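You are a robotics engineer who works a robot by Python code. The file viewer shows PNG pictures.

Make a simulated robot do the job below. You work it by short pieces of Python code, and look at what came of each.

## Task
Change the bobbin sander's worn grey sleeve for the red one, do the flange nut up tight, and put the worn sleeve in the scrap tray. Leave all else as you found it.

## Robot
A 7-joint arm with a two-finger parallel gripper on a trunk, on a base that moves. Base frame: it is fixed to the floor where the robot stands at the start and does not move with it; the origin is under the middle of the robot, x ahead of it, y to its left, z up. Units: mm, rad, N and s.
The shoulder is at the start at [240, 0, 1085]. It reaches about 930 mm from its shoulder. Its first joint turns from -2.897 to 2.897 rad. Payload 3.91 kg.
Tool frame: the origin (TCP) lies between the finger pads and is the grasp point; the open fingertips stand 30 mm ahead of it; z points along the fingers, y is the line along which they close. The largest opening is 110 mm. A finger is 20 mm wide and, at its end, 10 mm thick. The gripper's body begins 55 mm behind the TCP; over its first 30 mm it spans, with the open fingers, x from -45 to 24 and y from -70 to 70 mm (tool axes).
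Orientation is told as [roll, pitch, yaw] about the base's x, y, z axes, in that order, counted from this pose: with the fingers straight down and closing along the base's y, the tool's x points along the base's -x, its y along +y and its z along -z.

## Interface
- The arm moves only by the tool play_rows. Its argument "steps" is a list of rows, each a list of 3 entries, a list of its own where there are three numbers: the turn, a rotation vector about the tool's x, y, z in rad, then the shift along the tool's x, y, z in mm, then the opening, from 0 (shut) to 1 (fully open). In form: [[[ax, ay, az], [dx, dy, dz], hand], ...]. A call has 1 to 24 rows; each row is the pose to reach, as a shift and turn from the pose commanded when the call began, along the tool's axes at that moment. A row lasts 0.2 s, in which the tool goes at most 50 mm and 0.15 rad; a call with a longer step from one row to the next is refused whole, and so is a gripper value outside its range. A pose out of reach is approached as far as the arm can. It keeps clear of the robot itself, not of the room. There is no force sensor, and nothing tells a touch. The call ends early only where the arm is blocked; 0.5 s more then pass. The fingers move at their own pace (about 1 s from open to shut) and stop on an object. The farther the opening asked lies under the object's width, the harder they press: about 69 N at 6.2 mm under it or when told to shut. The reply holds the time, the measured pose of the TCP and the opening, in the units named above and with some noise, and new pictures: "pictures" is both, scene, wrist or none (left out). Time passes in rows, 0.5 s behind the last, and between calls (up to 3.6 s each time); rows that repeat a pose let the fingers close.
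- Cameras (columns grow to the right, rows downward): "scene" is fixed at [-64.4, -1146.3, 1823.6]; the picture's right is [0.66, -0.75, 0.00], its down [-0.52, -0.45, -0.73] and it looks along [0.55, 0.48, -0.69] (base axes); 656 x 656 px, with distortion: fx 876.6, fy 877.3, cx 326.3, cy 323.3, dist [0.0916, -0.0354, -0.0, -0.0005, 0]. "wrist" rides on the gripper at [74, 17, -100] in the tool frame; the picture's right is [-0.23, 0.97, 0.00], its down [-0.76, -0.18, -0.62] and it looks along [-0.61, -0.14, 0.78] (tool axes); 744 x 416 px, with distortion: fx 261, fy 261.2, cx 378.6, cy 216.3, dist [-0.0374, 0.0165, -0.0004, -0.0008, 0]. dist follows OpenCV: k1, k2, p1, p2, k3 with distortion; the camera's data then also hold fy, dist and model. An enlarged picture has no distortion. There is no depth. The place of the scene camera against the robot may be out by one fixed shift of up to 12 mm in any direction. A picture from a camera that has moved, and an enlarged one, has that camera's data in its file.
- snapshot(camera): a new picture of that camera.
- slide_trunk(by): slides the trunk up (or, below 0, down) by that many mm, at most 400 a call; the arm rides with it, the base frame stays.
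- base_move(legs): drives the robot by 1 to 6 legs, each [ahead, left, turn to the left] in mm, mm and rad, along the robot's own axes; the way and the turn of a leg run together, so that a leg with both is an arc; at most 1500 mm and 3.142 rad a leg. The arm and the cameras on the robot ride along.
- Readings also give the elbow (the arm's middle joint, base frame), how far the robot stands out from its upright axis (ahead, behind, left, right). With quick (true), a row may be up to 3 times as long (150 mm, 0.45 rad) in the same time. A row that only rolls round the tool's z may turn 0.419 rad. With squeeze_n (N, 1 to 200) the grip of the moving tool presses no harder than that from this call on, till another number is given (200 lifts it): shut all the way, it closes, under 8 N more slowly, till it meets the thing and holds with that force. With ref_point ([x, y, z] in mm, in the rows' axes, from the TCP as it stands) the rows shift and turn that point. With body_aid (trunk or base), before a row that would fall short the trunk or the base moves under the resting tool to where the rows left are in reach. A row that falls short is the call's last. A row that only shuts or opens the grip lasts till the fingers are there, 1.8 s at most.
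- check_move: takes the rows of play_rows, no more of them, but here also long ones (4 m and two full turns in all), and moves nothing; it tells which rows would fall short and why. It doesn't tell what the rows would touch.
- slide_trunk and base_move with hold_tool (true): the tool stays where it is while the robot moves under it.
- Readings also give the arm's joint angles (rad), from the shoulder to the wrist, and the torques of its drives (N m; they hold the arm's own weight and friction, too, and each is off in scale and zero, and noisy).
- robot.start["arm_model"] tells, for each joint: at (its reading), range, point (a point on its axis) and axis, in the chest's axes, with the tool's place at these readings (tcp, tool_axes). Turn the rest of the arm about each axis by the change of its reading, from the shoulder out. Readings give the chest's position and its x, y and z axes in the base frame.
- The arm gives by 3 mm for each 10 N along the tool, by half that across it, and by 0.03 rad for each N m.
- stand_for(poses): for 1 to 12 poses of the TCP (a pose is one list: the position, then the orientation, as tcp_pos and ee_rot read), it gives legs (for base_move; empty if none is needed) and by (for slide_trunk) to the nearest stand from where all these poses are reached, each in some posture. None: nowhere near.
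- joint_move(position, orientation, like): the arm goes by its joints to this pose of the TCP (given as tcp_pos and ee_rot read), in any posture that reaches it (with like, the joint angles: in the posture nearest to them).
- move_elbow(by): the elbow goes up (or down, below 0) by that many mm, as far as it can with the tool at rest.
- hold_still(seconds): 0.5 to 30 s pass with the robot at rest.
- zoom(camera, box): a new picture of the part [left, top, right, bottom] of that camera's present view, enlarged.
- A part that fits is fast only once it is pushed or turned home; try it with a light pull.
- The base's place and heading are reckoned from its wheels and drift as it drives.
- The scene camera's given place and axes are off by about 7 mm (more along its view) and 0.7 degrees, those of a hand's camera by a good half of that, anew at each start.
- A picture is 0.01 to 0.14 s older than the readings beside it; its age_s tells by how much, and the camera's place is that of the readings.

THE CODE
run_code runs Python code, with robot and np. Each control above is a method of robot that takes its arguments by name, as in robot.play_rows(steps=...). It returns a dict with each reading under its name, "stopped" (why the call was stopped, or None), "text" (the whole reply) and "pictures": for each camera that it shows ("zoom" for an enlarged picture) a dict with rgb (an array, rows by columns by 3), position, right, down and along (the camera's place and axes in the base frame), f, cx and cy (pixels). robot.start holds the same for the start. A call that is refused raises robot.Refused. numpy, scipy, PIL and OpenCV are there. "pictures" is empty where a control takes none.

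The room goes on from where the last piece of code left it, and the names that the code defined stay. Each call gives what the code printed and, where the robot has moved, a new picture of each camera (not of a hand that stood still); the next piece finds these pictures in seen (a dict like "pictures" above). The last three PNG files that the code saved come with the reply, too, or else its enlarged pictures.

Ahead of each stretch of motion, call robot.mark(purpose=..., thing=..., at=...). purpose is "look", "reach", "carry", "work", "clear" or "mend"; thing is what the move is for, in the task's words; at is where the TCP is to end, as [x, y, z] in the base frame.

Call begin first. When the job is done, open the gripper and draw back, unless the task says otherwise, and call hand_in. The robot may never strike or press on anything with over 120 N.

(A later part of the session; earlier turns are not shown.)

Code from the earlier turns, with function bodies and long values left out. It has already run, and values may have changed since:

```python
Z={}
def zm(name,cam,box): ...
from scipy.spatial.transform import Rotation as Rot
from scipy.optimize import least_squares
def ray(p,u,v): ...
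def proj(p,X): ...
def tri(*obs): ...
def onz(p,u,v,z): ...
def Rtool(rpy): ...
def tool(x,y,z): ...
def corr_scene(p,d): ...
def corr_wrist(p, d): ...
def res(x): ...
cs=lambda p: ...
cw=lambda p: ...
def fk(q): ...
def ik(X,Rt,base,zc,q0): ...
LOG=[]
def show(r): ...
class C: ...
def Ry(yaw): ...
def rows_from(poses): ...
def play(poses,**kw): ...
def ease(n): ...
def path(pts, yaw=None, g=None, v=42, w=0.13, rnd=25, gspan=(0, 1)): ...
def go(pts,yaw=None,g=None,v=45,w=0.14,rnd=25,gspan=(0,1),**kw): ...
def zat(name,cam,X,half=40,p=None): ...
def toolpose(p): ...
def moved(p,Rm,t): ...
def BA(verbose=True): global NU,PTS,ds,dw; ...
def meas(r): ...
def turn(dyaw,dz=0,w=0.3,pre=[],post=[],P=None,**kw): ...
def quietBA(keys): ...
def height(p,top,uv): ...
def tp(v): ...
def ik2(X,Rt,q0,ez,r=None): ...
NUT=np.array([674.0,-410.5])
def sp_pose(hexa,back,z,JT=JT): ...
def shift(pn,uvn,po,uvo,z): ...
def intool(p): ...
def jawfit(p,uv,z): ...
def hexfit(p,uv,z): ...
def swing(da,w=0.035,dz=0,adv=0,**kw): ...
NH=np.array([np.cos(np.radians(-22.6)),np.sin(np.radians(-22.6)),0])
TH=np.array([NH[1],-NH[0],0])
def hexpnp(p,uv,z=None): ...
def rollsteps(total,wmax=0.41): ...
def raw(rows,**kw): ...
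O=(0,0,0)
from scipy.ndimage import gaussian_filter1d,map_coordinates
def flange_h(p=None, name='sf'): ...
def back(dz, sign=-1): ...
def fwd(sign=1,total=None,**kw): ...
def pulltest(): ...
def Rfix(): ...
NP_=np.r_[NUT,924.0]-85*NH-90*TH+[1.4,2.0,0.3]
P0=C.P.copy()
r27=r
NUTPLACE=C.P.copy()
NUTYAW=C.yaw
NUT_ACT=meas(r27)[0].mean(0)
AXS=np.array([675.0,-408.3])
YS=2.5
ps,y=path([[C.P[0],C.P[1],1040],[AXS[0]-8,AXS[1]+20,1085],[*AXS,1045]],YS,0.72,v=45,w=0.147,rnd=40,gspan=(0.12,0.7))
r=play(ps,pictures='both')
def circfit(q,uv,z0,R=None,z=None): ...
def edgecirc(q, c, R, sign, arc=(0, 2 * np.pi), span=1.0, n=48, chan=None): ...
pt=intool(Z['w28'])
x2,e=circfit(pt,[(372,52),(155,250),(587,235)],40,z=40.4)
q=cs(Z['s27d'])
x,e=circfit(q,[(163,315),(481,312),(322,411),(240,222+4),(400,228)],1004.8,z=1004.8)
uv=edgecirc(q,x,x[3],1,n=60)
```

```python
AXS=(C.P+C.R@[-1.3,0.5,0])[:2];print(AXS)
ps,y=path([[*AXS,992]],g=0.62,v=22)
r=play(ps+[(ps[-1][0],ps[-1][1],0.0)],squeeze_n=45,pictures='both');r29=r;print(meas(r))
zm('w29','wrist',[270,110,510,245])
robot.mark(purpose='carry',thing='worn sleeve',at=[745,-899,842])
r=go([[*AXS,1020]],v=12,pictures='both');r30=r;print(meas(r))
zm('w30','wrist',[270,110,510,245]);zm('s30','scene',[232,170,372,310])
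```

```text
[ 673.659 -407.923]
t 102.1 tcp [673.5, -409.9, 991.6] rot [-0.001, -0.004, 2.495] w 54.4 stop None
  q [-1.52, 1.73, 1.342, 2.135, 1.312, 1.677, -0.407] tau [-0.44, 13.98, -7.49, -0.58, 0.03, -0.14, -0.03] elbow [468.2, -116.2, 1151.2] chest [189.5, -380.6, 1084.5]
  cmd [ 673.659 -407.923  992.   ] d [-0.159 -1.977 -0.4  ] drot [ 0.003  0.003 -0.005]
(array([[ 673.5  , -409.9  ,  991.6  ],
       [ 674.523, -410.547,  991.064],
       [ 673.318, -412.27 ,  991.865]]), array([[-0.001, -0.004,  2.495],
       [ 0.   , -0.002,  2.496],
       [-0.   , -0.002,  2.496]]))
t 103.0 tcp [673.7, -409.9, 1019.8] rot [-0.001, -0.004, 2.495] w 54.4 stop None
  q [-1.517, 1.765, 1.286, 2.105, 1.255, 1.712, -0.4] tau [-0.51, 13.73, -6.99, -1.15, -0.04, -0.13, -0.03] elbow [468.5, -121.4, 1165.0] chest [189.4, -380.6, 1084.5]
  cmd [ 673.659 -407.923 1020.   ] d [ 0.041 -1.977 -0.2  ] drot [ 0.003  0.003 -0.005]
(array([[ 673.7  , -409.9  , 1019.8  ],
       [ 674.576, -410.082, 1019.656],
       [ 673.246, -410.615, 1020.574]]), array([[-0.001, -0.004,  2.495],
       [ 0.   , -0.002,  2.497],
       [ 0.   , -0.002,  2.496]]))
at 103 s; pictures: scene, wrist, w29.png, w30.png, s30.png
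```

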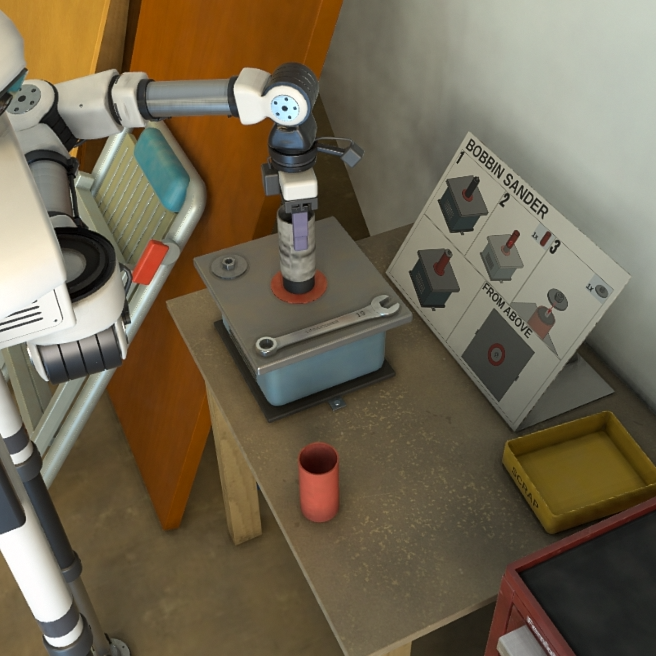

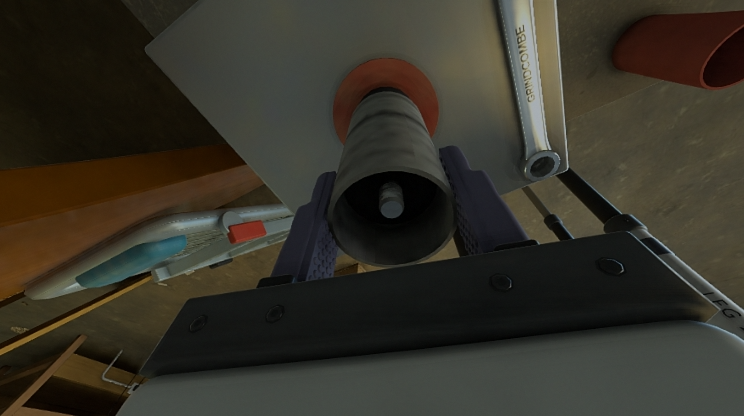

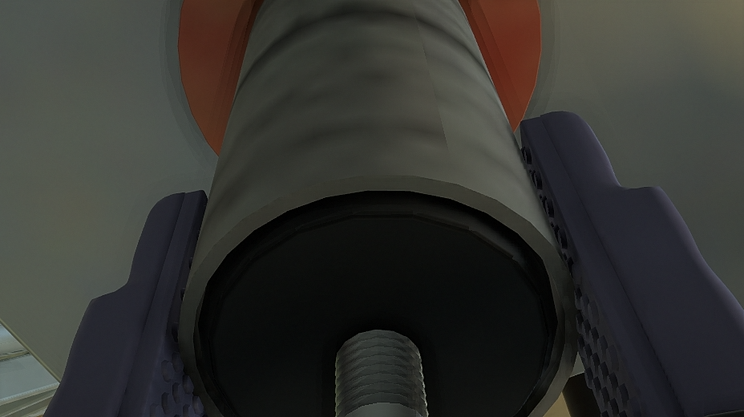

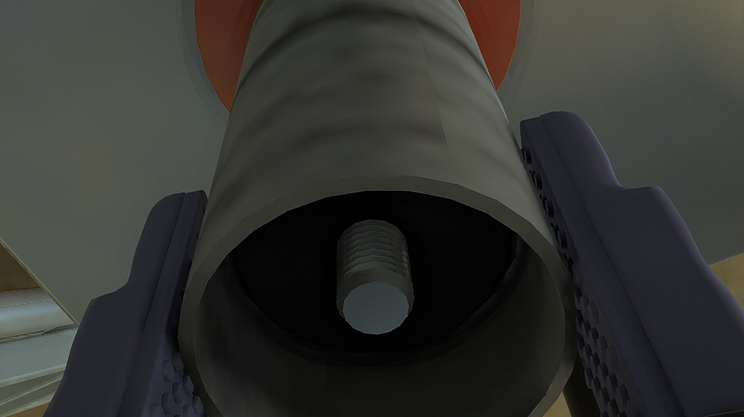

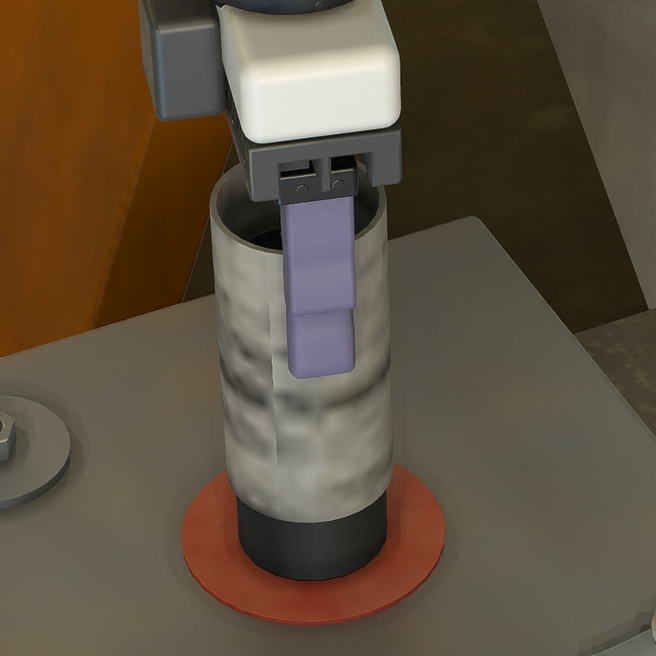

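```python
TR=np.array([744.0,-896.0])
ps,y=path([[*AXS,1165],[718,-740,1100],[*TR,965],[*TR,885]],2.6,v=47,rnd=32)
print(len(ps));print(np.array([p[0] for p in ps[:9]]))
print(robot.check_move(steps=rows_from(ps))['text'])
```

```text
21
[[ 673.659 -407.923 1040.435]
 [ 673.659 -407.923 1065.51 ]
 [ 673.659 -407.923 1094.738]
 [ 673.659 -407.923 1127.629]
 [ 675.411 -421.043 1158.379]
 [ 680.462 -458.867 1155.028]
 [ 685.782 -498.714 1147.229]
 [ 691.325 -540.226 1139.103]
 [ 697.027 -582.925 1130.745]]
every row is in reach
at 103 s; pictures: scene, wrist
```

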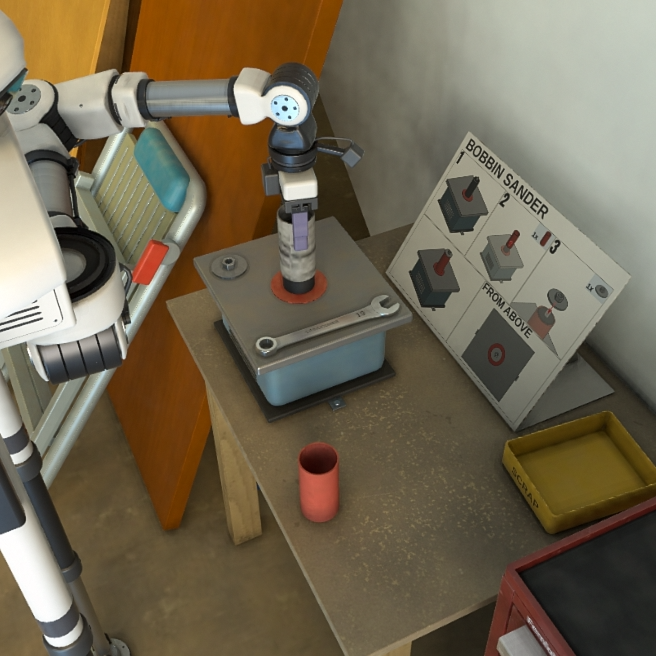

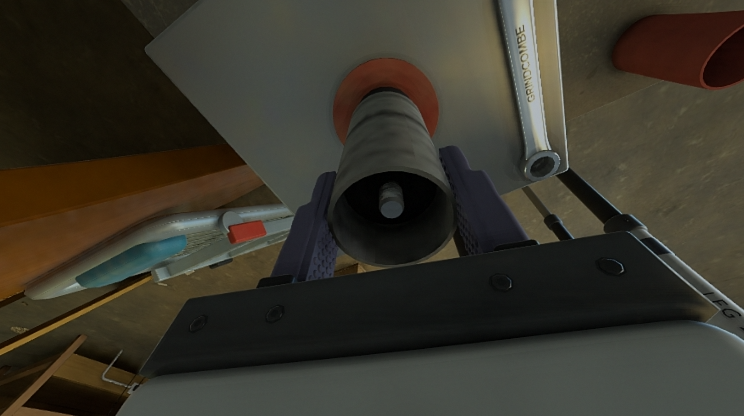

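```python
r=play(ps,pictures='both');C.yaw=y;r31=r;print(meas(r))
zm('s31','scene',[490,360,656,540])
```

```text
t 107.8 tcp [742.9, -898.0, 882.0] rot [0.002, -0.004, 2.594] w 54.4 stop None
  q [-0.091, 1.669, 1.742, 0.993, 1.391, 1.485, -0.742] tau [-1.12, 23.64, -6.71, 0.07, -0.03, -0.22, -0.09] elbow [613.7, -562.5, 1113.3] chest [189.5, -380.5, 1084.1]
  cmd [ 744. -896.  885.] d [-1.1 -2.  -3. ] drot [ 0.     0.004 -0.006]
(array([[ 742.9  , -898.   ,  882.   ],
       [ 743.261, -899.579,  882.884],
       [ 743.669, -901.244,  883.437]]), array([[ 0.002, -0.004,  2.594],
       [ 0.001, -0.004,  2.592],
       [-0.   , -0.005,  2.592]]))
at 108 s; pictures: scene, wrist, s31.png
```

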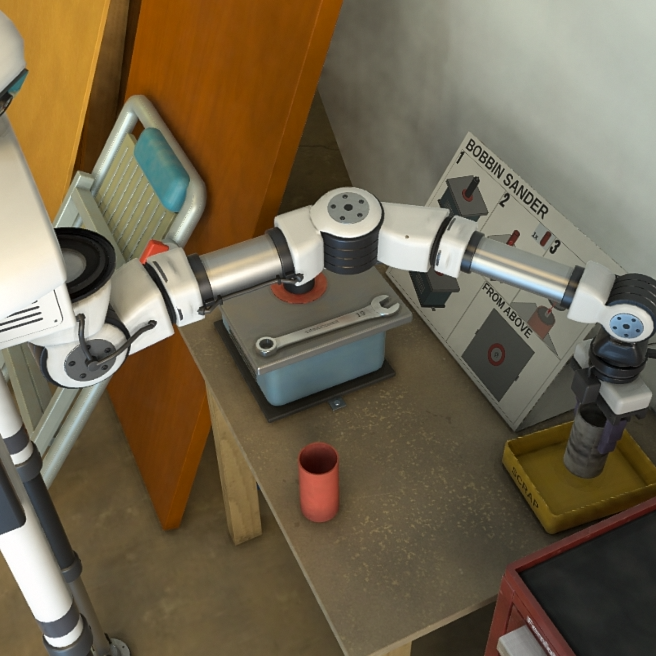

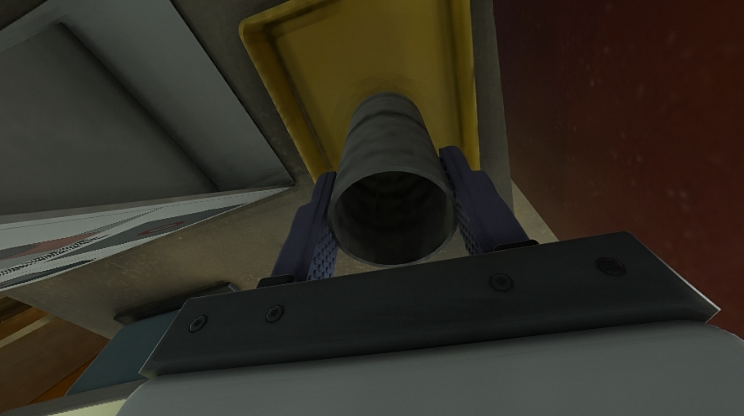

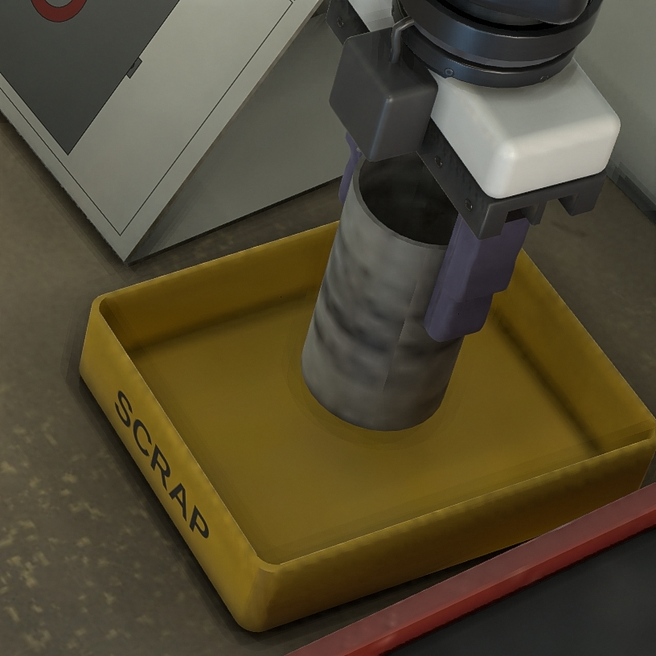

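```python
ps=[(np.r_[TR,z],C.R,0.0) for z in(871,858,850,845.5,842.5)]
r=play(ps,pictures='both');r32=r;print(meas(r))
zm('s32','scene',[490,360,656,540])
```

```text
t 109.2 tcp [742.4, -897.4, 843.3] rot [-0.002, -0.004, 2.602] w 54.4 stop None
  q [-0.086, 1.614, 1.772, 0.986, 1.419, 1.431, -0.752] tau [-0.43, 21.22, -5.7, -0.17, 0.07, -0.34, -0.03] elbow [614.2, -565.5, 1091.8] chest [189.2, -380.3, 1084.2]
  cmd [ 744.  -896.   842.5] d [-1.6 -1.4  0.8] drot [0.004 0.002 0.002]
(array([[ 742.4  , -897.4  ,  843.3  ],
       [ 743.204, -899.011,  841.906],
       [ 741.987, -900.863,  842.43 ]]), array([[-0.002, -0.004,  2.602],
       [ 0.   , -0.004,  2.603],
       [ 0.   , -0.005,  2.603]]))
at 109 s; pictures: scene, wrist, s32.png
```

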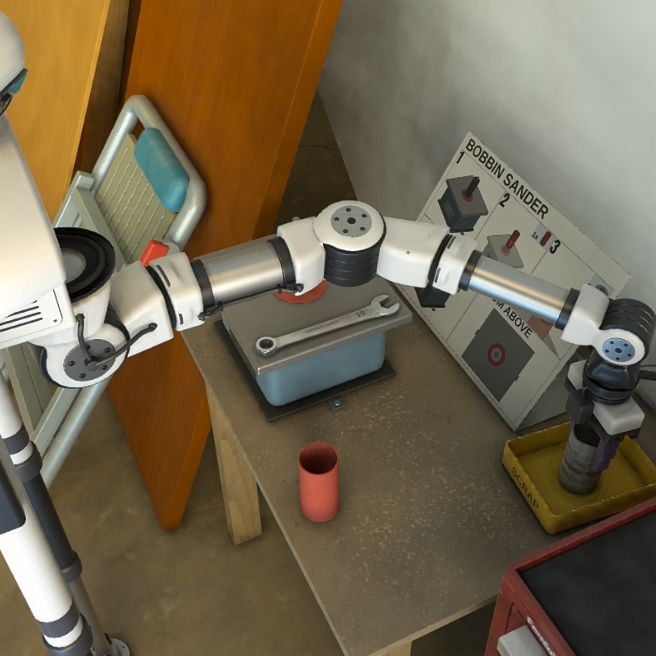

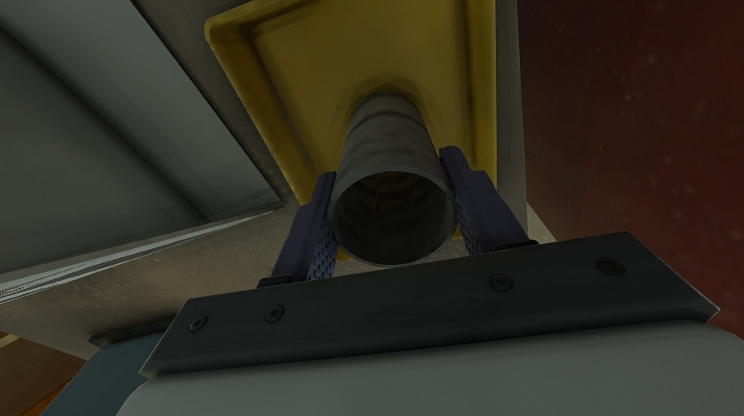

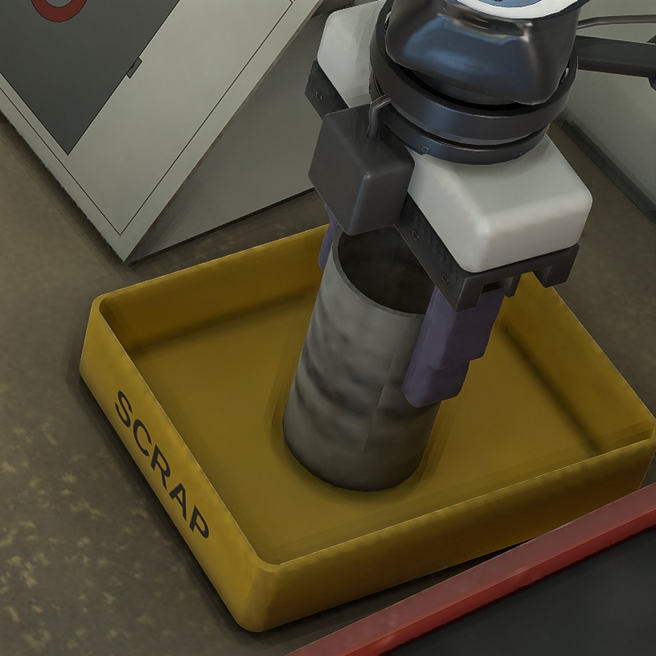

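```python
robot.mark(purpose='clear',thing='worn sleeve',at=[*TR,930])
r=raw([(0,O,0.72)],pictures='none')
RS=np.array([460.3,-640.8])
ps,y=path([[*TR,965],[RS[0]+20,RS[1]-18,975],[*RS,893]],2.5,v=47,rnd=40)
ps2=ps+[(np.r_[RS,z],ps[-1][1],0.72) for z in(865,838)]
print(len(ps),robot.check_move(steps=rows_from(ps2))['text'])
q=np.array(LOG[-1]['joint angles'])
for P,R,g in ps2[::2]:
    q,e,el=ik2(P,R,q,1140);print(P,q,e,el,round(np.linalg.norm(el[:2]-NUT)))
```

```text
t 110.0 tcp [742.9, -899.0, 842.1] rot [-0.002, -0.004, 2.602] w 79.3 stop None
  q [-0.086, 1.614, 1.772, 0.988, 1.419, 1.431, -0.752] tau [-0.55, 22.93, -6.66, -0.13, 0.05, -0.2, -0.06] elbow [614.2, -565.5, 1091.8] chest [189.6, -379.7, 1085.0]
  cmd [ 744.  -896.   842.5] 2.6 d [-1.143 -2.771 -0.274] drot [0.004 0.002 0.002]
15 every row is in reach
[ 744.    -896.     863.881] [-0.063  1.764  1.988  1.008  1.175  1.334 -0.717] 0.0 [ 605.893 -569.425 1140.046] 173
[ 744.    -896.     924.355] [-0.098  1.741  1.746  0.999  1.333  1.518 -0.729] 0.0 [ 609.973 -560.28  1140.046] 163
[ 705.543 -861.408  966.458] [-0.249  1.721  1.537  1.284  1.436  1.645 -0.878] 0.0 [ 627.336 -509.723 1140.045] 110
[ 640.678 -803.061  968.918] [-0.438  1.715  1.474  1.679  1.417  1.65  -1.073] 0.0 [ 638.192 -443.01  1140.044] 48
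[ 574.39  -743.435  971.432] [-0.588  1.709  1.414  2.007  1.379  1.653 -1.24 ] 0.0 [ 637.727 -389.231 1140.042] 42
[ 512.371 -687.648  973.784] [-0.701  1.702  1.346  2.275  1.324  1.655 -1.385] 0.0 [ 631.929 -348.522 1140.039] 75
[ 471.77  -651.123  939.486] [-0.773  1.708  1.411  2.464  1.361  1.563 -1.474] 0.0 [ 626.094 -324.059 1140.038] 99
[ 460.3 -640.8  893. ] [-0.781  1.724  1.572  2.527  1.483  1.445 -1.505] 0.0 [ 625.462 -321.797 1140.038] 101
[ 460.3 -640.8  838. ] [-0.737  1.745  1.785  2.518  1.642  1.305 -1.536] 0.0 [ 629.181 -336.046 1140.039] 87
at 110 s; pictures: scene, wrist
```

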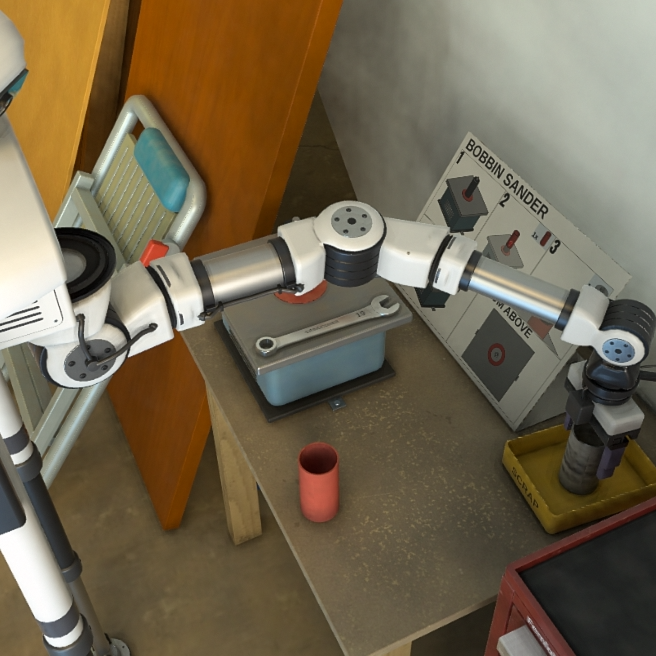

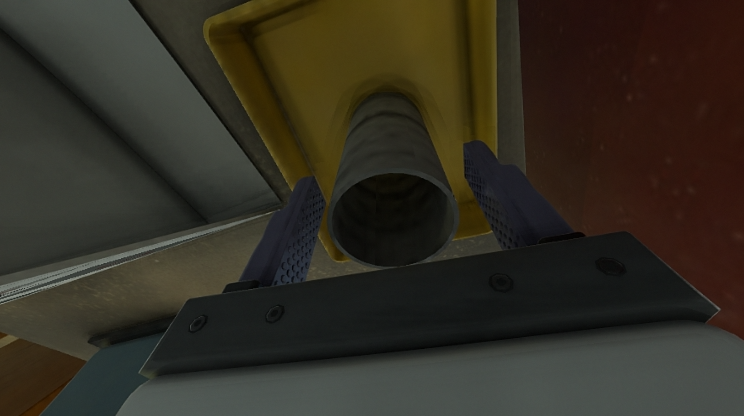

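```python
robot.mark(purpose='reach',thing='red sleeve',at=[459.3,-642.8,839])
r=play(ps,pictures='both');C.yaw=y;r33=r;print(meas(r))
zm('w33','wrist',[310,115,480,215])
```

```text
t 113.4 tcp [458.6, -643.1, 890.3] rot [0.003, 0.001, 2.499] w 79.3 stop None
  q [-0.771, 1.85, 1.621, 2.527, 1.447, 1.311, -1.499] tau [-0.58, 11.48, -5.96, 0.04, -0.08, -0.12, -0.04] elbow [614.8, -325.7, 1181.8] chest [189.6, -379.7, 1084.9]
  cmd [ 460.3 -640.8  893. ] d [-1.7 -2.3 -2.7] drot [-0.003  0.001 -0.001]
(array([[ 458.6  , -643.1  ,  890.3  ],
       [ 458.782, -642.403,  890.59 ],
       [ 458.134, -644.699,  890.359]]), array([[0.003, 0.001, 2.499],
       [0.004, 0.   , 2.502],
       [0.   , 0.   , 2.5  ]]))
at 113 s; pictures: scene, wrist, w33.png
```

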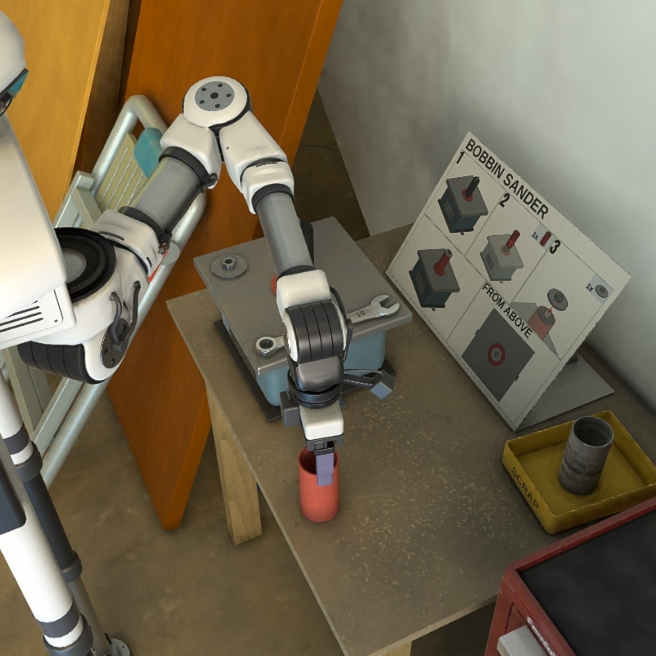

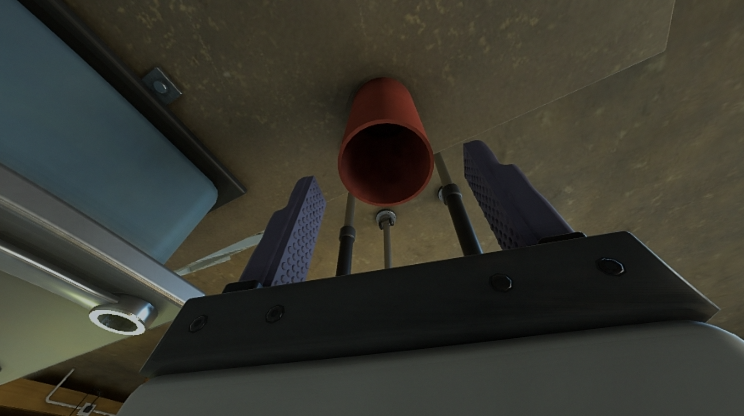

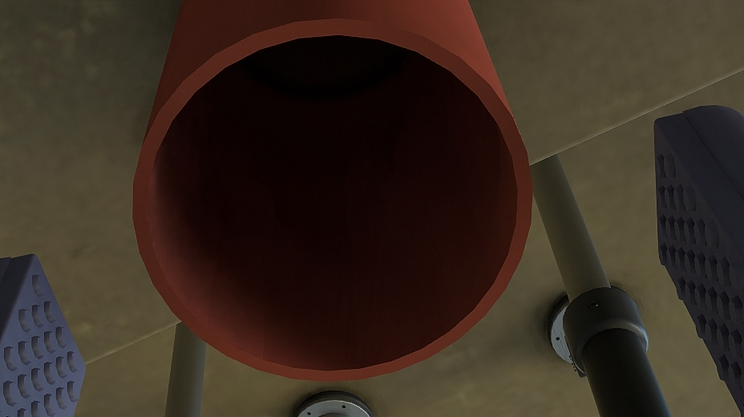

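```python
pt=intool(Z['w33'])
x,e=circfit(pt,[(335,35),(155,190),(518,200),(330,370),(200,97),(490,110)],38,R=25.5);print(x,e)
uv=edgecirc(pt,x,x[3],1,chan=[1,0,0],n=72);x,e=circfit(pt,uv,38,R=25.5);print('inner R25.5',x,e,len(uv))
print('z=38',circfit(pt,uv,38,z=38))
pt=intool(Z['w28']);x,e=circfit(pt,[(372,70),(172,255),(571,240),(235,385),(520,370),(250,112),(500,112)],40,z=40.4);uv=edgecirc(pt,x,x[3],1);print('grey R25.5',circfit(pt,uv,40,R=25.5))
pt=intool(Z['w30']);x,e=circfit(pt,[(385,191),(195,325),(566,320),(245,238),(520,240)],-12,R=25.5);uv=edgecirc(pt,x,x[3],1,n=72);print('grey held',circfit(pt,uv,-12,R=25.5))
```

```text
[ 0.54  -1.127 38.648 25.5  ] 0.34
inner R25.5 [ 0.767 -1.301 38.647 25.5  ] 1.02 72
z=38 (array([ 1.105, -1.242, 38.   , 25.373]), np.float64(1.01))
grey R25.5 (array([-1.249,  0.416, 40.923, 25.5  ]), np.float64(0.47))
grey held (array([  0.317,   0.178, -12.19 ,  25.5  ]), np.float64(0.6))
at 113 s; pictures: none, as the robot has not moved
```

```python
Pg=C.P+C.R@[0.5,-1.3,0]+[0,0,-51.5]
ps,y=path([Pg],g=0.62,v=22)
r=play(ps+[(ps[-1][0],ps[-1][1],0.0)],squeeze_n=45,pictures='both');r34=r;print(meas(r))
zm('w34','wrist',[270,110,510,245])
pt=intool(Z['w34']);uv=edgecirc(pt,[0.3,0.2,-12.2],25.5,1,chan=[1,0,0],n=72,span=2);print('red held',circfit(pt,uv,-12,R=25.5),len(uv))
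ps,y=path([[Pg[0]+3,Pg[1],1000],[600,-500,1165],[AXS[0]-3,AXS[1]-3,1160],[*AXS,1128]],v=46,rnd=45)
print(len(ps),robot.check_move(steps=rows_from(ps))['text']);print(np.array([p[0] for p in ps]))
```

```text
t 115.1 tcp [461.7, -641.7, 839.3] rot [0.002, 0.001, 2.499] w 55.3 stop None
  q [-0.73, 1.794, 1.794, 2.513, 1.616, 1.258, -1.531] tau [-0.81, 12.17, -5.81, 1.49, 0.01, -0.14, -0.04] elbow [626.6, -339.3, 1156.5] chest [189.7, -379.8, 1084.9]
  cmd [ 461.479 -640.058  841.5  ] d [ 0.221 -1.642 -2.2  ] drot [-0.002  0.    -0.001]
(array([[ 461.7  , -641.7  ,  839.3  ],
       [ 462.183, -641.992,  840.29 ],
       [ 462.39 , -644.625,  839.766]]), array([[ 0.002,  0.001,  2.499],
       [ 0.002, -0.002,  2.502],
       [ 0.002,  0.   ,  2.499]]))
red held (array([ -2.085,   0.542, -10.466,  25.5  ]), np.float64(1.79)) 39
15 every row is in reach
[[ 461.888 -640.058  863.153]
 [ 462.418 -640.058  891.108]
 [ 463.048 -640.058  924.395]
 [ 463.993 -639.811  962.033]
 [ 472.184 -631.929 1001.105]
 [ 492.052 -611.561 1033.572]
 [ 515.897 -586.918 1062.603]
 [ 539.999 -562.009 1091.948]
 [ 563.844 -537.366 1120.98 ]
 [ 587.455 -512.61  1147.711]
 [ 612.609 -483.662 1161.603]
 [ 636.164 -454.41  1162.441]
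 [ 656.834 -428.351 1160.978]
 [ 671.278 -410.404 1149.343]
 [ 673.659 -407.923 1128.   ]]
at 115 s; pictures: scene, wrist, w34.png
```

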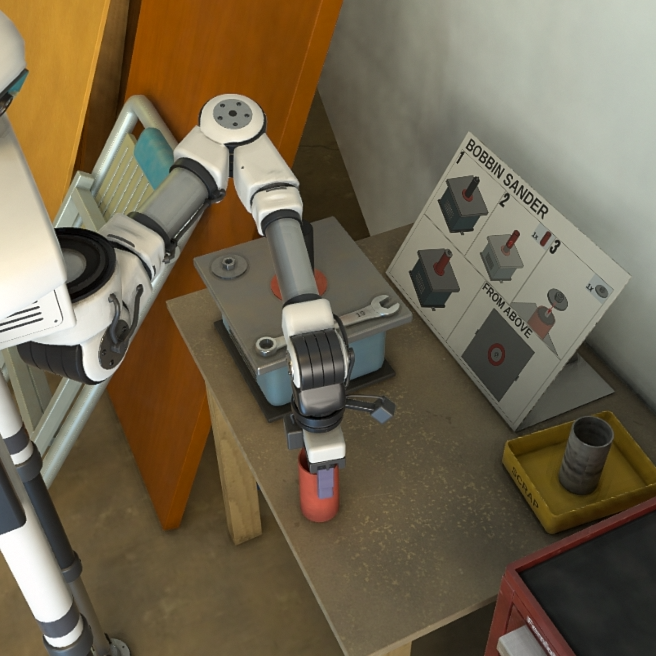

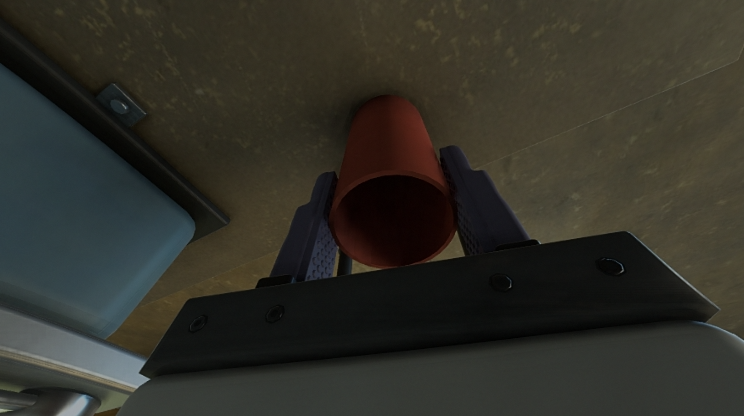

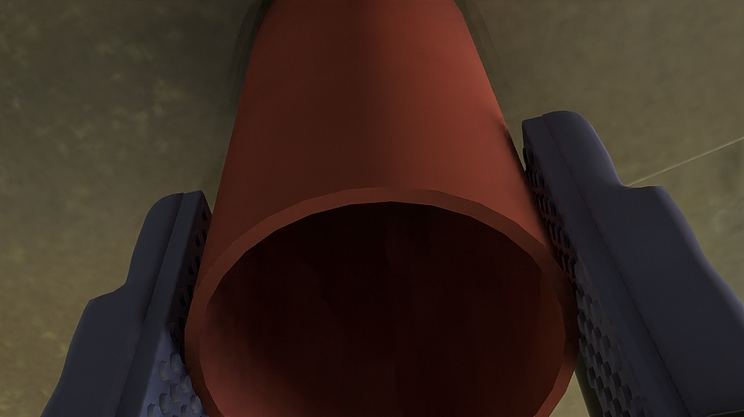

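```python
AXR=AXS+(Ry(2.5)@[1.9,0,0])[:2]
robot.mark(purpose='carry',thing='red sleeve',at=[674,-410.4,992])
ps,y=path([[Pg[0]+3,Pg[1],1000],[600,-500,1165],[AXR[0]-2,AXR[1]-2,1160],[*AXR,1122]],v=46,rnd=45)
ps+=[(np.r_[AXR,1112],ps[-1][1],0.0)]
r=play(ps,pictures='both');r35=r;print(meas(r))
zm('w35','wrist',[320,50,450,130]);zm('s35','scene',[255,165,335,245]);zm('w35b','wrist',[300,160,480,275])
```

```text
t 118.7 tcp [674.8, -410.6, 1110.5] rot [0.002, 0.001, 2.499] w 55.2 stop None
  q [-1.487, 1.869, 1.124, 1.969, 1.105, 1.841, -0.38] tau [-1.05, 13.8, -7.32, -1.95, 0.04, -0.29, -0.02] elbow [468.7, -137.4, 1204.9] chest [188.5, -380.6, 1084.1]
  cmd [ 675.181 -409.06  1112.   ] d [-0.381 -1.54  -1.5  ] drot [-0.002  0.    -0.001]
(array([[ 674.8  , -410.6  , 1110.5  ],
       [ 674.   , -411.138, 1110.671],
       [ 673.254, -412.431, 1110.972]]), array([[ 0.002,  0.001,  2.499],
       [ 0.002, -0.001,  2.501],
       [ 0.002, -0.   ,  2.501]]))
at 119 s; pictures: scene, wrist, w35.png, s35.png, w35b.png
```

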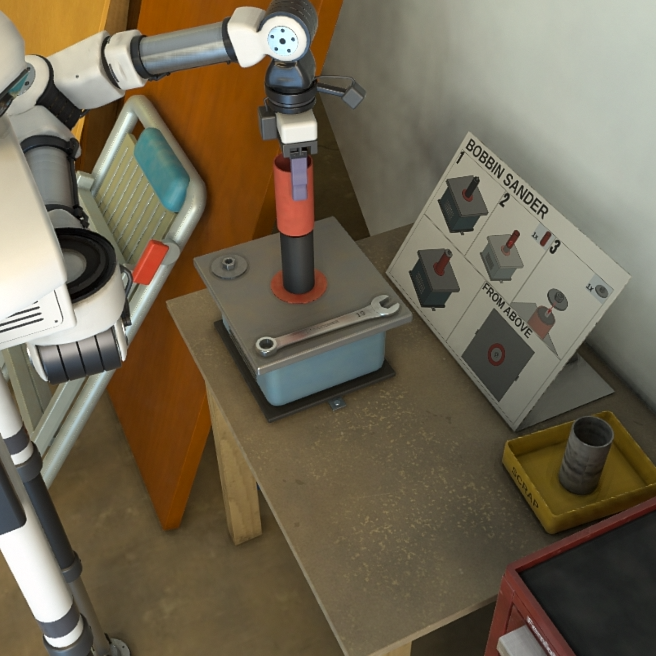

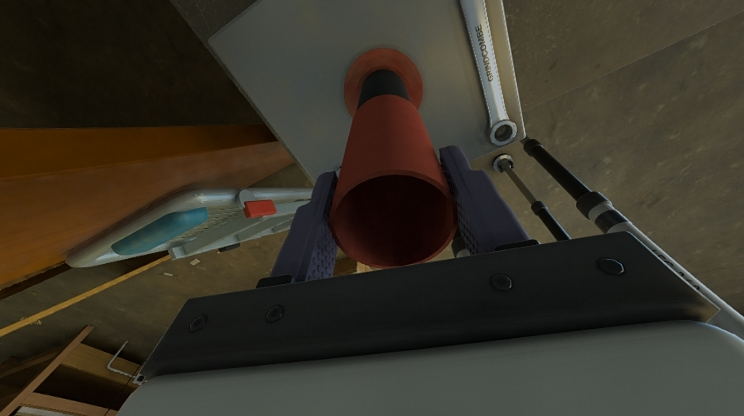

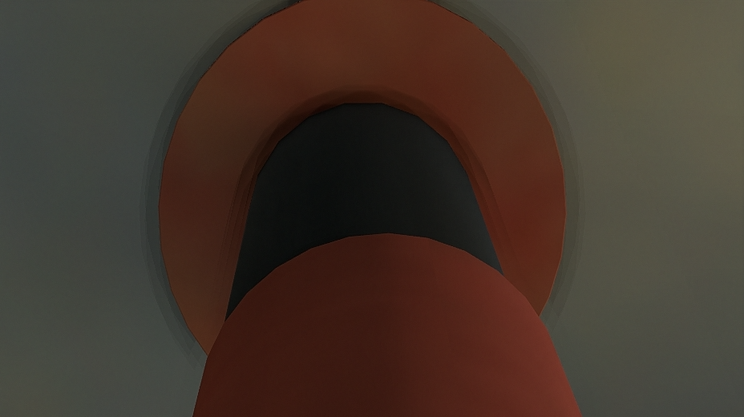

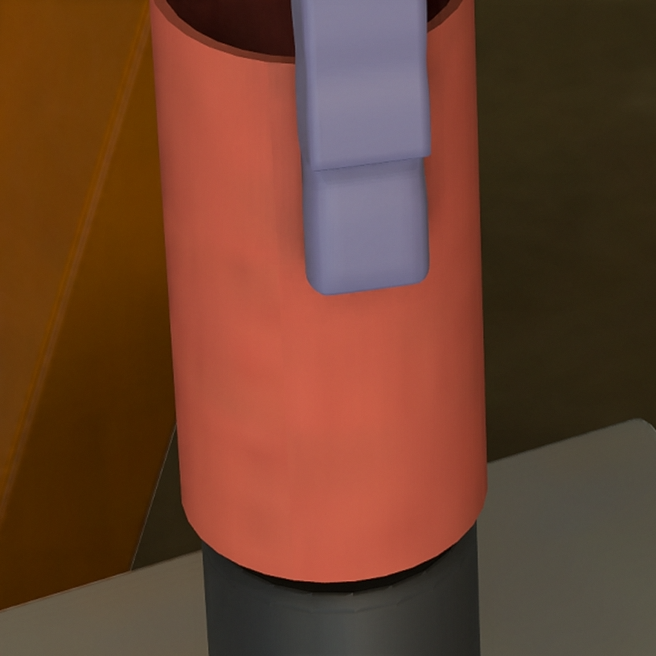

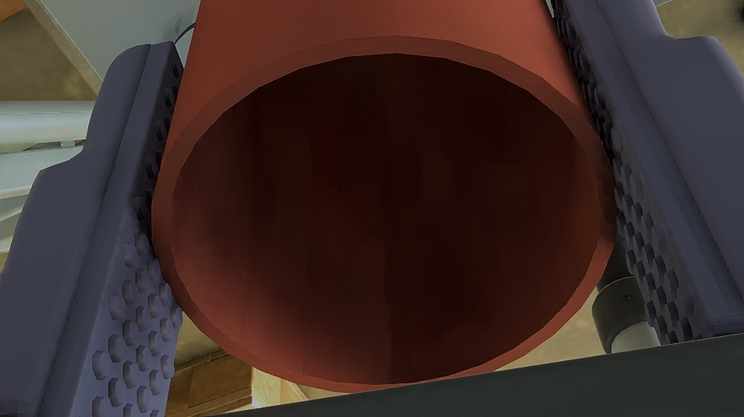

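```python
def sil(q,uvL,uvR):
    # bearing of an upright cylinder's axis from the camera, and its half angle
    b=lambda uv:np.mean([np.arctan2(*ray(q,*x)[1][[1,0]]) for x in uv])
    l,r_=b(uvL),b(uvR);return (l+r_)/2,abs(l-r_)/2
def snap(q,u,v,sign,chan,half=8):
    im=q['rgb'].astype(float)@np.array(chan,float);row=im[v-1:v+2,u-half:u+half+1].mean(0);g=sign*np.diff(gaussian_filter1d(row,0.8));i=np.argmax(g)
    w=np.clip(g[max(0,i-1):i+2],0,None);return (u-half+0.5+np.dot(np.arange(max(0,i-1),max(0,i-1)+len(w)),w)/w.sum(),v)
q=cs(Z['s35']);D=np.linalg.norm(q['position'][:2]-NUT)
sl=sil(q,[snap(q,181,v,1,[1,0,0]) for v in(470,480,490)],[snap(q,486,v,-1,[1,0,0]) for v in(440,455,470,480)])
dr=sil(q,[snap(q,206,v,-1,[1,0,0]) for v in(590,610,630)],[snap(q,479,v,-1,[1,0,0]) for v in(560,580,600)])
print('scene: sleeve left of drum',(sl[0]-dr[0])*D,'radii',np.sin(sl[1])*D,np.sin(dr[1])*D,'bearing',np.degrees(dr[0]))
q=cw(Z['w35']);Pw,Rw=toolpose(Z['w35'])
q=moved(q,Rot.from_euler('z',-2.5).as_matrix(),np.zeros(3))
Lw=[snap(q,u,v,-1,[1,0,0]) for u,v in((249,210),(240,250),(232,290))];Rr=[snap(q,u,v,1,[1,0,0]) for u,v in((478,200),(488,230),(497,255))]
dr=sil(q,Lw,Rr)
Ls=[snap(q,u,v,1,[1,-1,0]) for u,v in((194,410),(197,398),(200,386))];Rs=[snap(q,u,v,-1,[1,-1,0]) for u,v in((579,408),(574,396),(569,384))]
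sl=sil(q,Ls,Rs);print(Lw,Rr,Ls,Rs)
Dw=27.9/np.sin(sl[1]);print('wrist: sleeve left of drum',(sl[0]-dr[0])*Dw,'dist',Dw,'drum R if same dist',np.sin(dr[1])*Dw,'bearing',np.degrees(dr[0]+2.5))
```

```text
scene: sleeve left of drum 1.1638410472830094 radii 27.8816207120255 25.823962740183056 bearing 44.372339516223896
[(np.float64(247.81345888466197), 210), (np.float64(239.55142723619727), 250), (np.float64(230.70427389849755), 290)] [(np.float64(476.4155629376405), 200), (np.float64(487.3531812839355), 230), (np.float64(496.38296328343006), 255)] [(np.float64(193.51778308482298), 410), (np.float64(196.48056022566954), 398), (np.float64(199.4562230290825), 386)] [(np.float64(578.4731720225448), 408), (np.float64(573.5348822842611), 396), (np.float64(568.6208142076911), 384)]
wrist: sleeve left of drum 0.9562907665117347 dist 74.96847980498933 drum R if same dist 25.45452156310517 bearing 134.50246843173264
at 119 s; pictures: none, as the robot has not moved
```

```python
AXR=AXR+[1.35,0.0]
robot.mark(purpose='work',thing='red sleeve',at=[674,-410.4,992])
ps=[(np.r_[AXR,z],C.R,0.0) for z in(1110,1107,1104,1101,1097,1092)]
r=play(ps,pictures='both');r36=r;print(meas(r))
zm('s36','scene',[255,175,335,255]);zm('w36b','wrist',[300,160,480,275])
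```

```text
t 120.3 tcp [676.1, -411.1, 1090.6] rot [0.003, 0.001, 2.499] w 55.2 stop None
  q [-1.491, 1.843, 1.155, 1.997, 1.136, 1.815, -0.384] tau [-0.94, 14.14, -6.94, -1.93, 0.0, -0.15, -0.01] elbow [468.9, -132.1, 1195.3] chest [188.5, -380.7, 1084.1]
  cmd [ 676.531 -409.06  1092.   ] d [-0.431 -2.04  -1.4  ] drot [-0.003  0.001 -0.001]
(array([[ 676.1  , -411.1  , 1090.6  ],
       [ 675.705, -411.101, 1091.429],
       [ 676.721, -412.368, 1092.41 ]]), array([[ 0.003,  0.001,  2.499],
       [ 0.004, -0.   ,  2.501],
       [ 0.004,  0.   ,  2.501]]))
at 120 s; pictures: scene, wrist, s36.png, w36b.png
```

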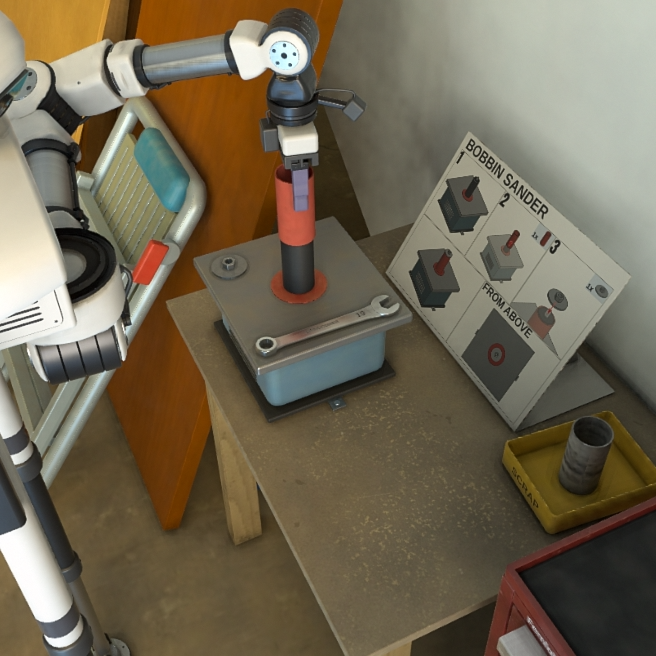

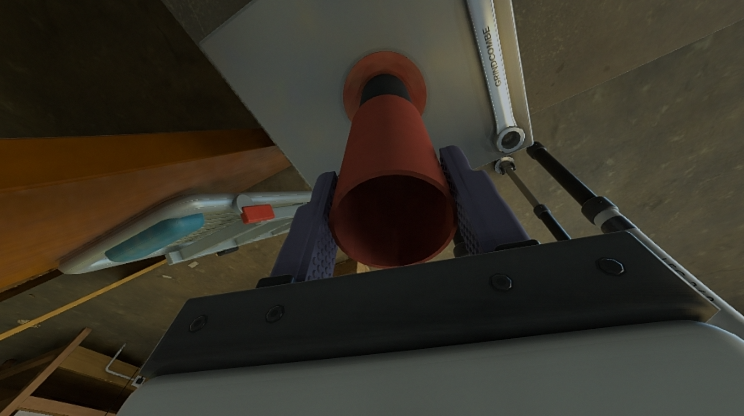

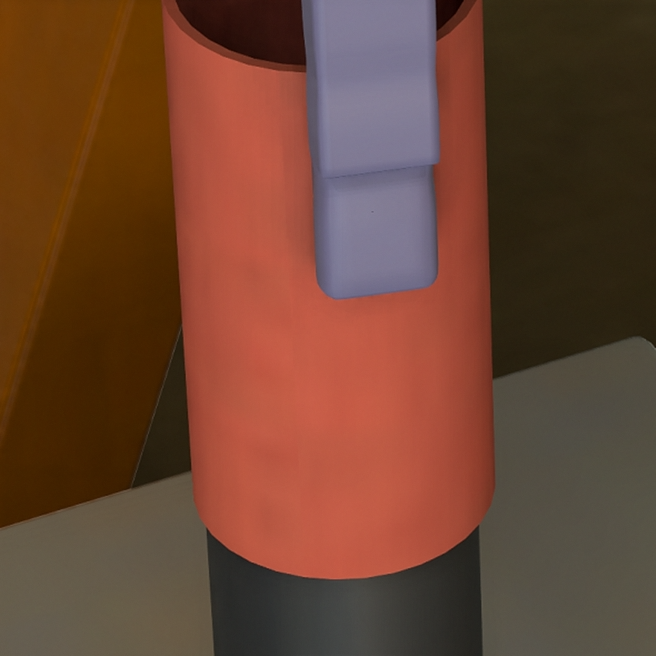

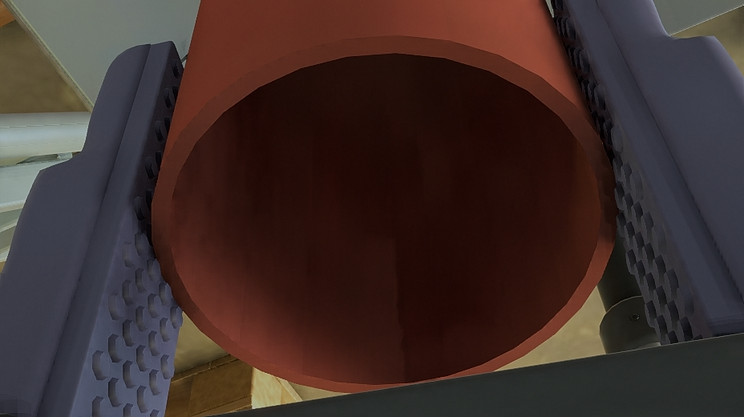

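```python
AXR=AXR+[-0.5,0.2]
ps=[(np.r_[AXR,z],C.R,0.0) for z in(1082,1068,1052,1036,1021,1008,999,993,989.5)]
r=play(ps,pictures='both');r37=r;print(meas(r))
zm('s37','scene',[240,195,355,310]);zm('w37b','wrist',[300,160,480,275])
```

```text
t 122.3 tcp [675.4, -412.0, 992.2] rot [0.002, 0.001, 2.499] w 55.2 stop None
  q [-1.529, 1.78, 1.368, 2.129, 1.285, 1.627, -0.396] tau [-0.44, 12.72, -5.01, -0.19, 0.21, -0.3, -0.1] elbow [464.7, -122.4, 1167.1] chest [187.9, -379.6, 1084.5]
  cmd [ 676.031 -408.86   989.5  ] d [-0.631 -3.14   2.7  ] drot [-0.002  0.    -0.001]
(array([[ 675.4  , -412.   ,  992.2  ],
       [ 674.832, -409.55 ,  991.863],
       [ 674.961, -411.246,  992.423]]), array([[ 0.002,  0.001,  2.499],
       [ 0.001,  0.001,  2.502],
       [ 0.   , -0.002,  2.502]]))
at 122 s; pictures: scene, wrist, s37.png, w37b.png
```

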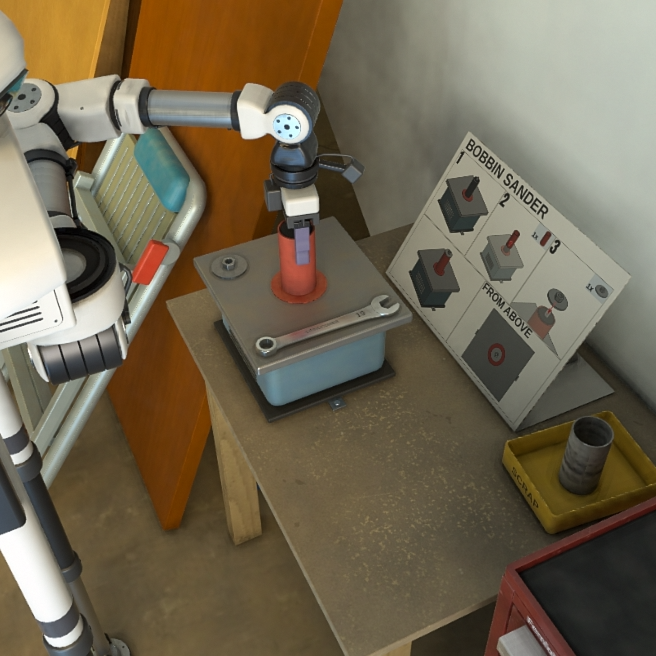

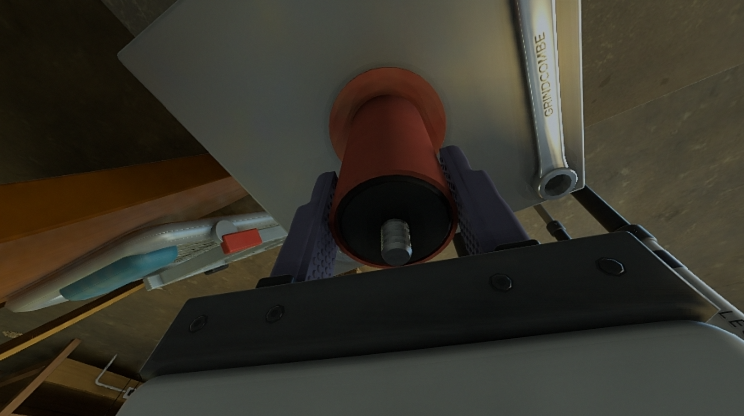

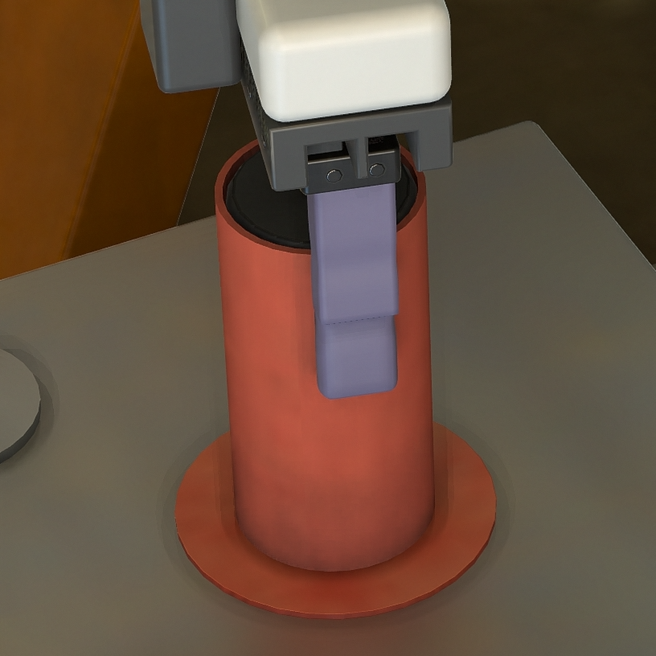

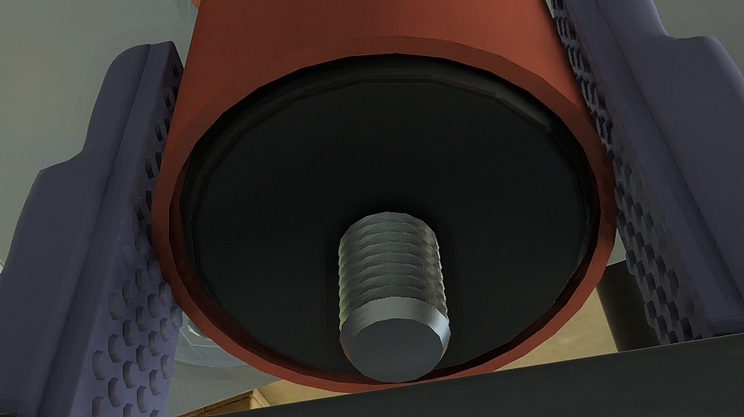

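```python
robot.mark(purpose='clear',thing='red sleeve',at=[674,-410.4,1070])
r=raw([(0,O,0.68)],pictures='none')
robot.mark(purpose='reach',thing='flange nut',at=[float(a) for a in NUT_ACT])
ps,y=path([[*AXR,1085],[NUTPLACE[0]+3,NUTPLACE[1]-8,1060],[*NUTPLACE[:2],945]],NUTYAW,0.3,v=45,w=0.147,rnd=35,gspan=(0.35,0.85))
print(len(ps));print(np.array([[*p[0],p[2]] for p in ps])[::2])
r=play(ps,pictures='both');C.yaw=y;r38=r;print(meas(r))
zm('s38','scene',[262,195,332,265]);zm('w38','wrist',[325,130,455,203])
```

```text
t 123.1 tcp [675.3, -410.8, 988.8] rot [-0.001, 0.0, 2.501] w 75.2 stop None
  q [-1.529, 1.778, 1.372, 2.131, 1.288, 1.625, -0.398] tau [-1.19, 13.62, -7.59, -0.46, 0.01, -0.25, -0.02] elbow [464.8, -119.6, 1164.2] chest [188.1, -379.6, 1084.3]
  cmd [ 676.031 -408.86   989.5  ] 2.5 d [-1.009 -1.356 -0.312] drot [ 0.001 -0.001  0.001]
20
[[ 676.031 -408.86   998.188    0.68 ]
 [ 676.031 -408.86  1021.482    0.68 ]
 [ 676.004 -408.789 1051.146    0.68 ]
 [ 670.152 -393.548 1077.95     0.68 ]
 [ 657.121 -359.615 1073.613    0.613]
 [ 643.899 -325.184 1065.116    0.519]
 [ 634.713 -301.233 1040.292    0.426]
 [ 633.118 -297.023 1006.479    0.34 ]
 [ 632.346 -294.965  976.894    0.3  ]
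 [ 631.74  -293.349  953.664    0.3  ]]
t 127.5 tcp [631.7, -294.4, 943.1] rot [-0.002, -0.003, -1.502] w 33.5 stop None
  q [-1.897, 1.855, 1.517, 2.238, 1.309, 1.438, -2.375] tau [-0.48, 13.79, -7.0, -1.12, 0.0, -0.12, -0.05] elbow [343.9, -77.7, 1187.1] chest [187.8, -381.1, 1086.1]
  cmd [ 631.514 -292.746  945.   ] d [ 0.186 -1.654 -1.9  ] drot [-0.003  0.002  0.001]
(array([[ 631.7  , -294.4  ,  943.1  ],
       [ 629.487, -295.65 ,  944.931],
       [ 631.297, -295.834,  945.08 ]]), array([[-0.002, -0.003, -1.502],
       [-0.004, -0.003, -1.503],
       [-0.003, -0.002, -1.505]]))
at 128 s; pictures: scene, wrist, s38.png, w38.png
```

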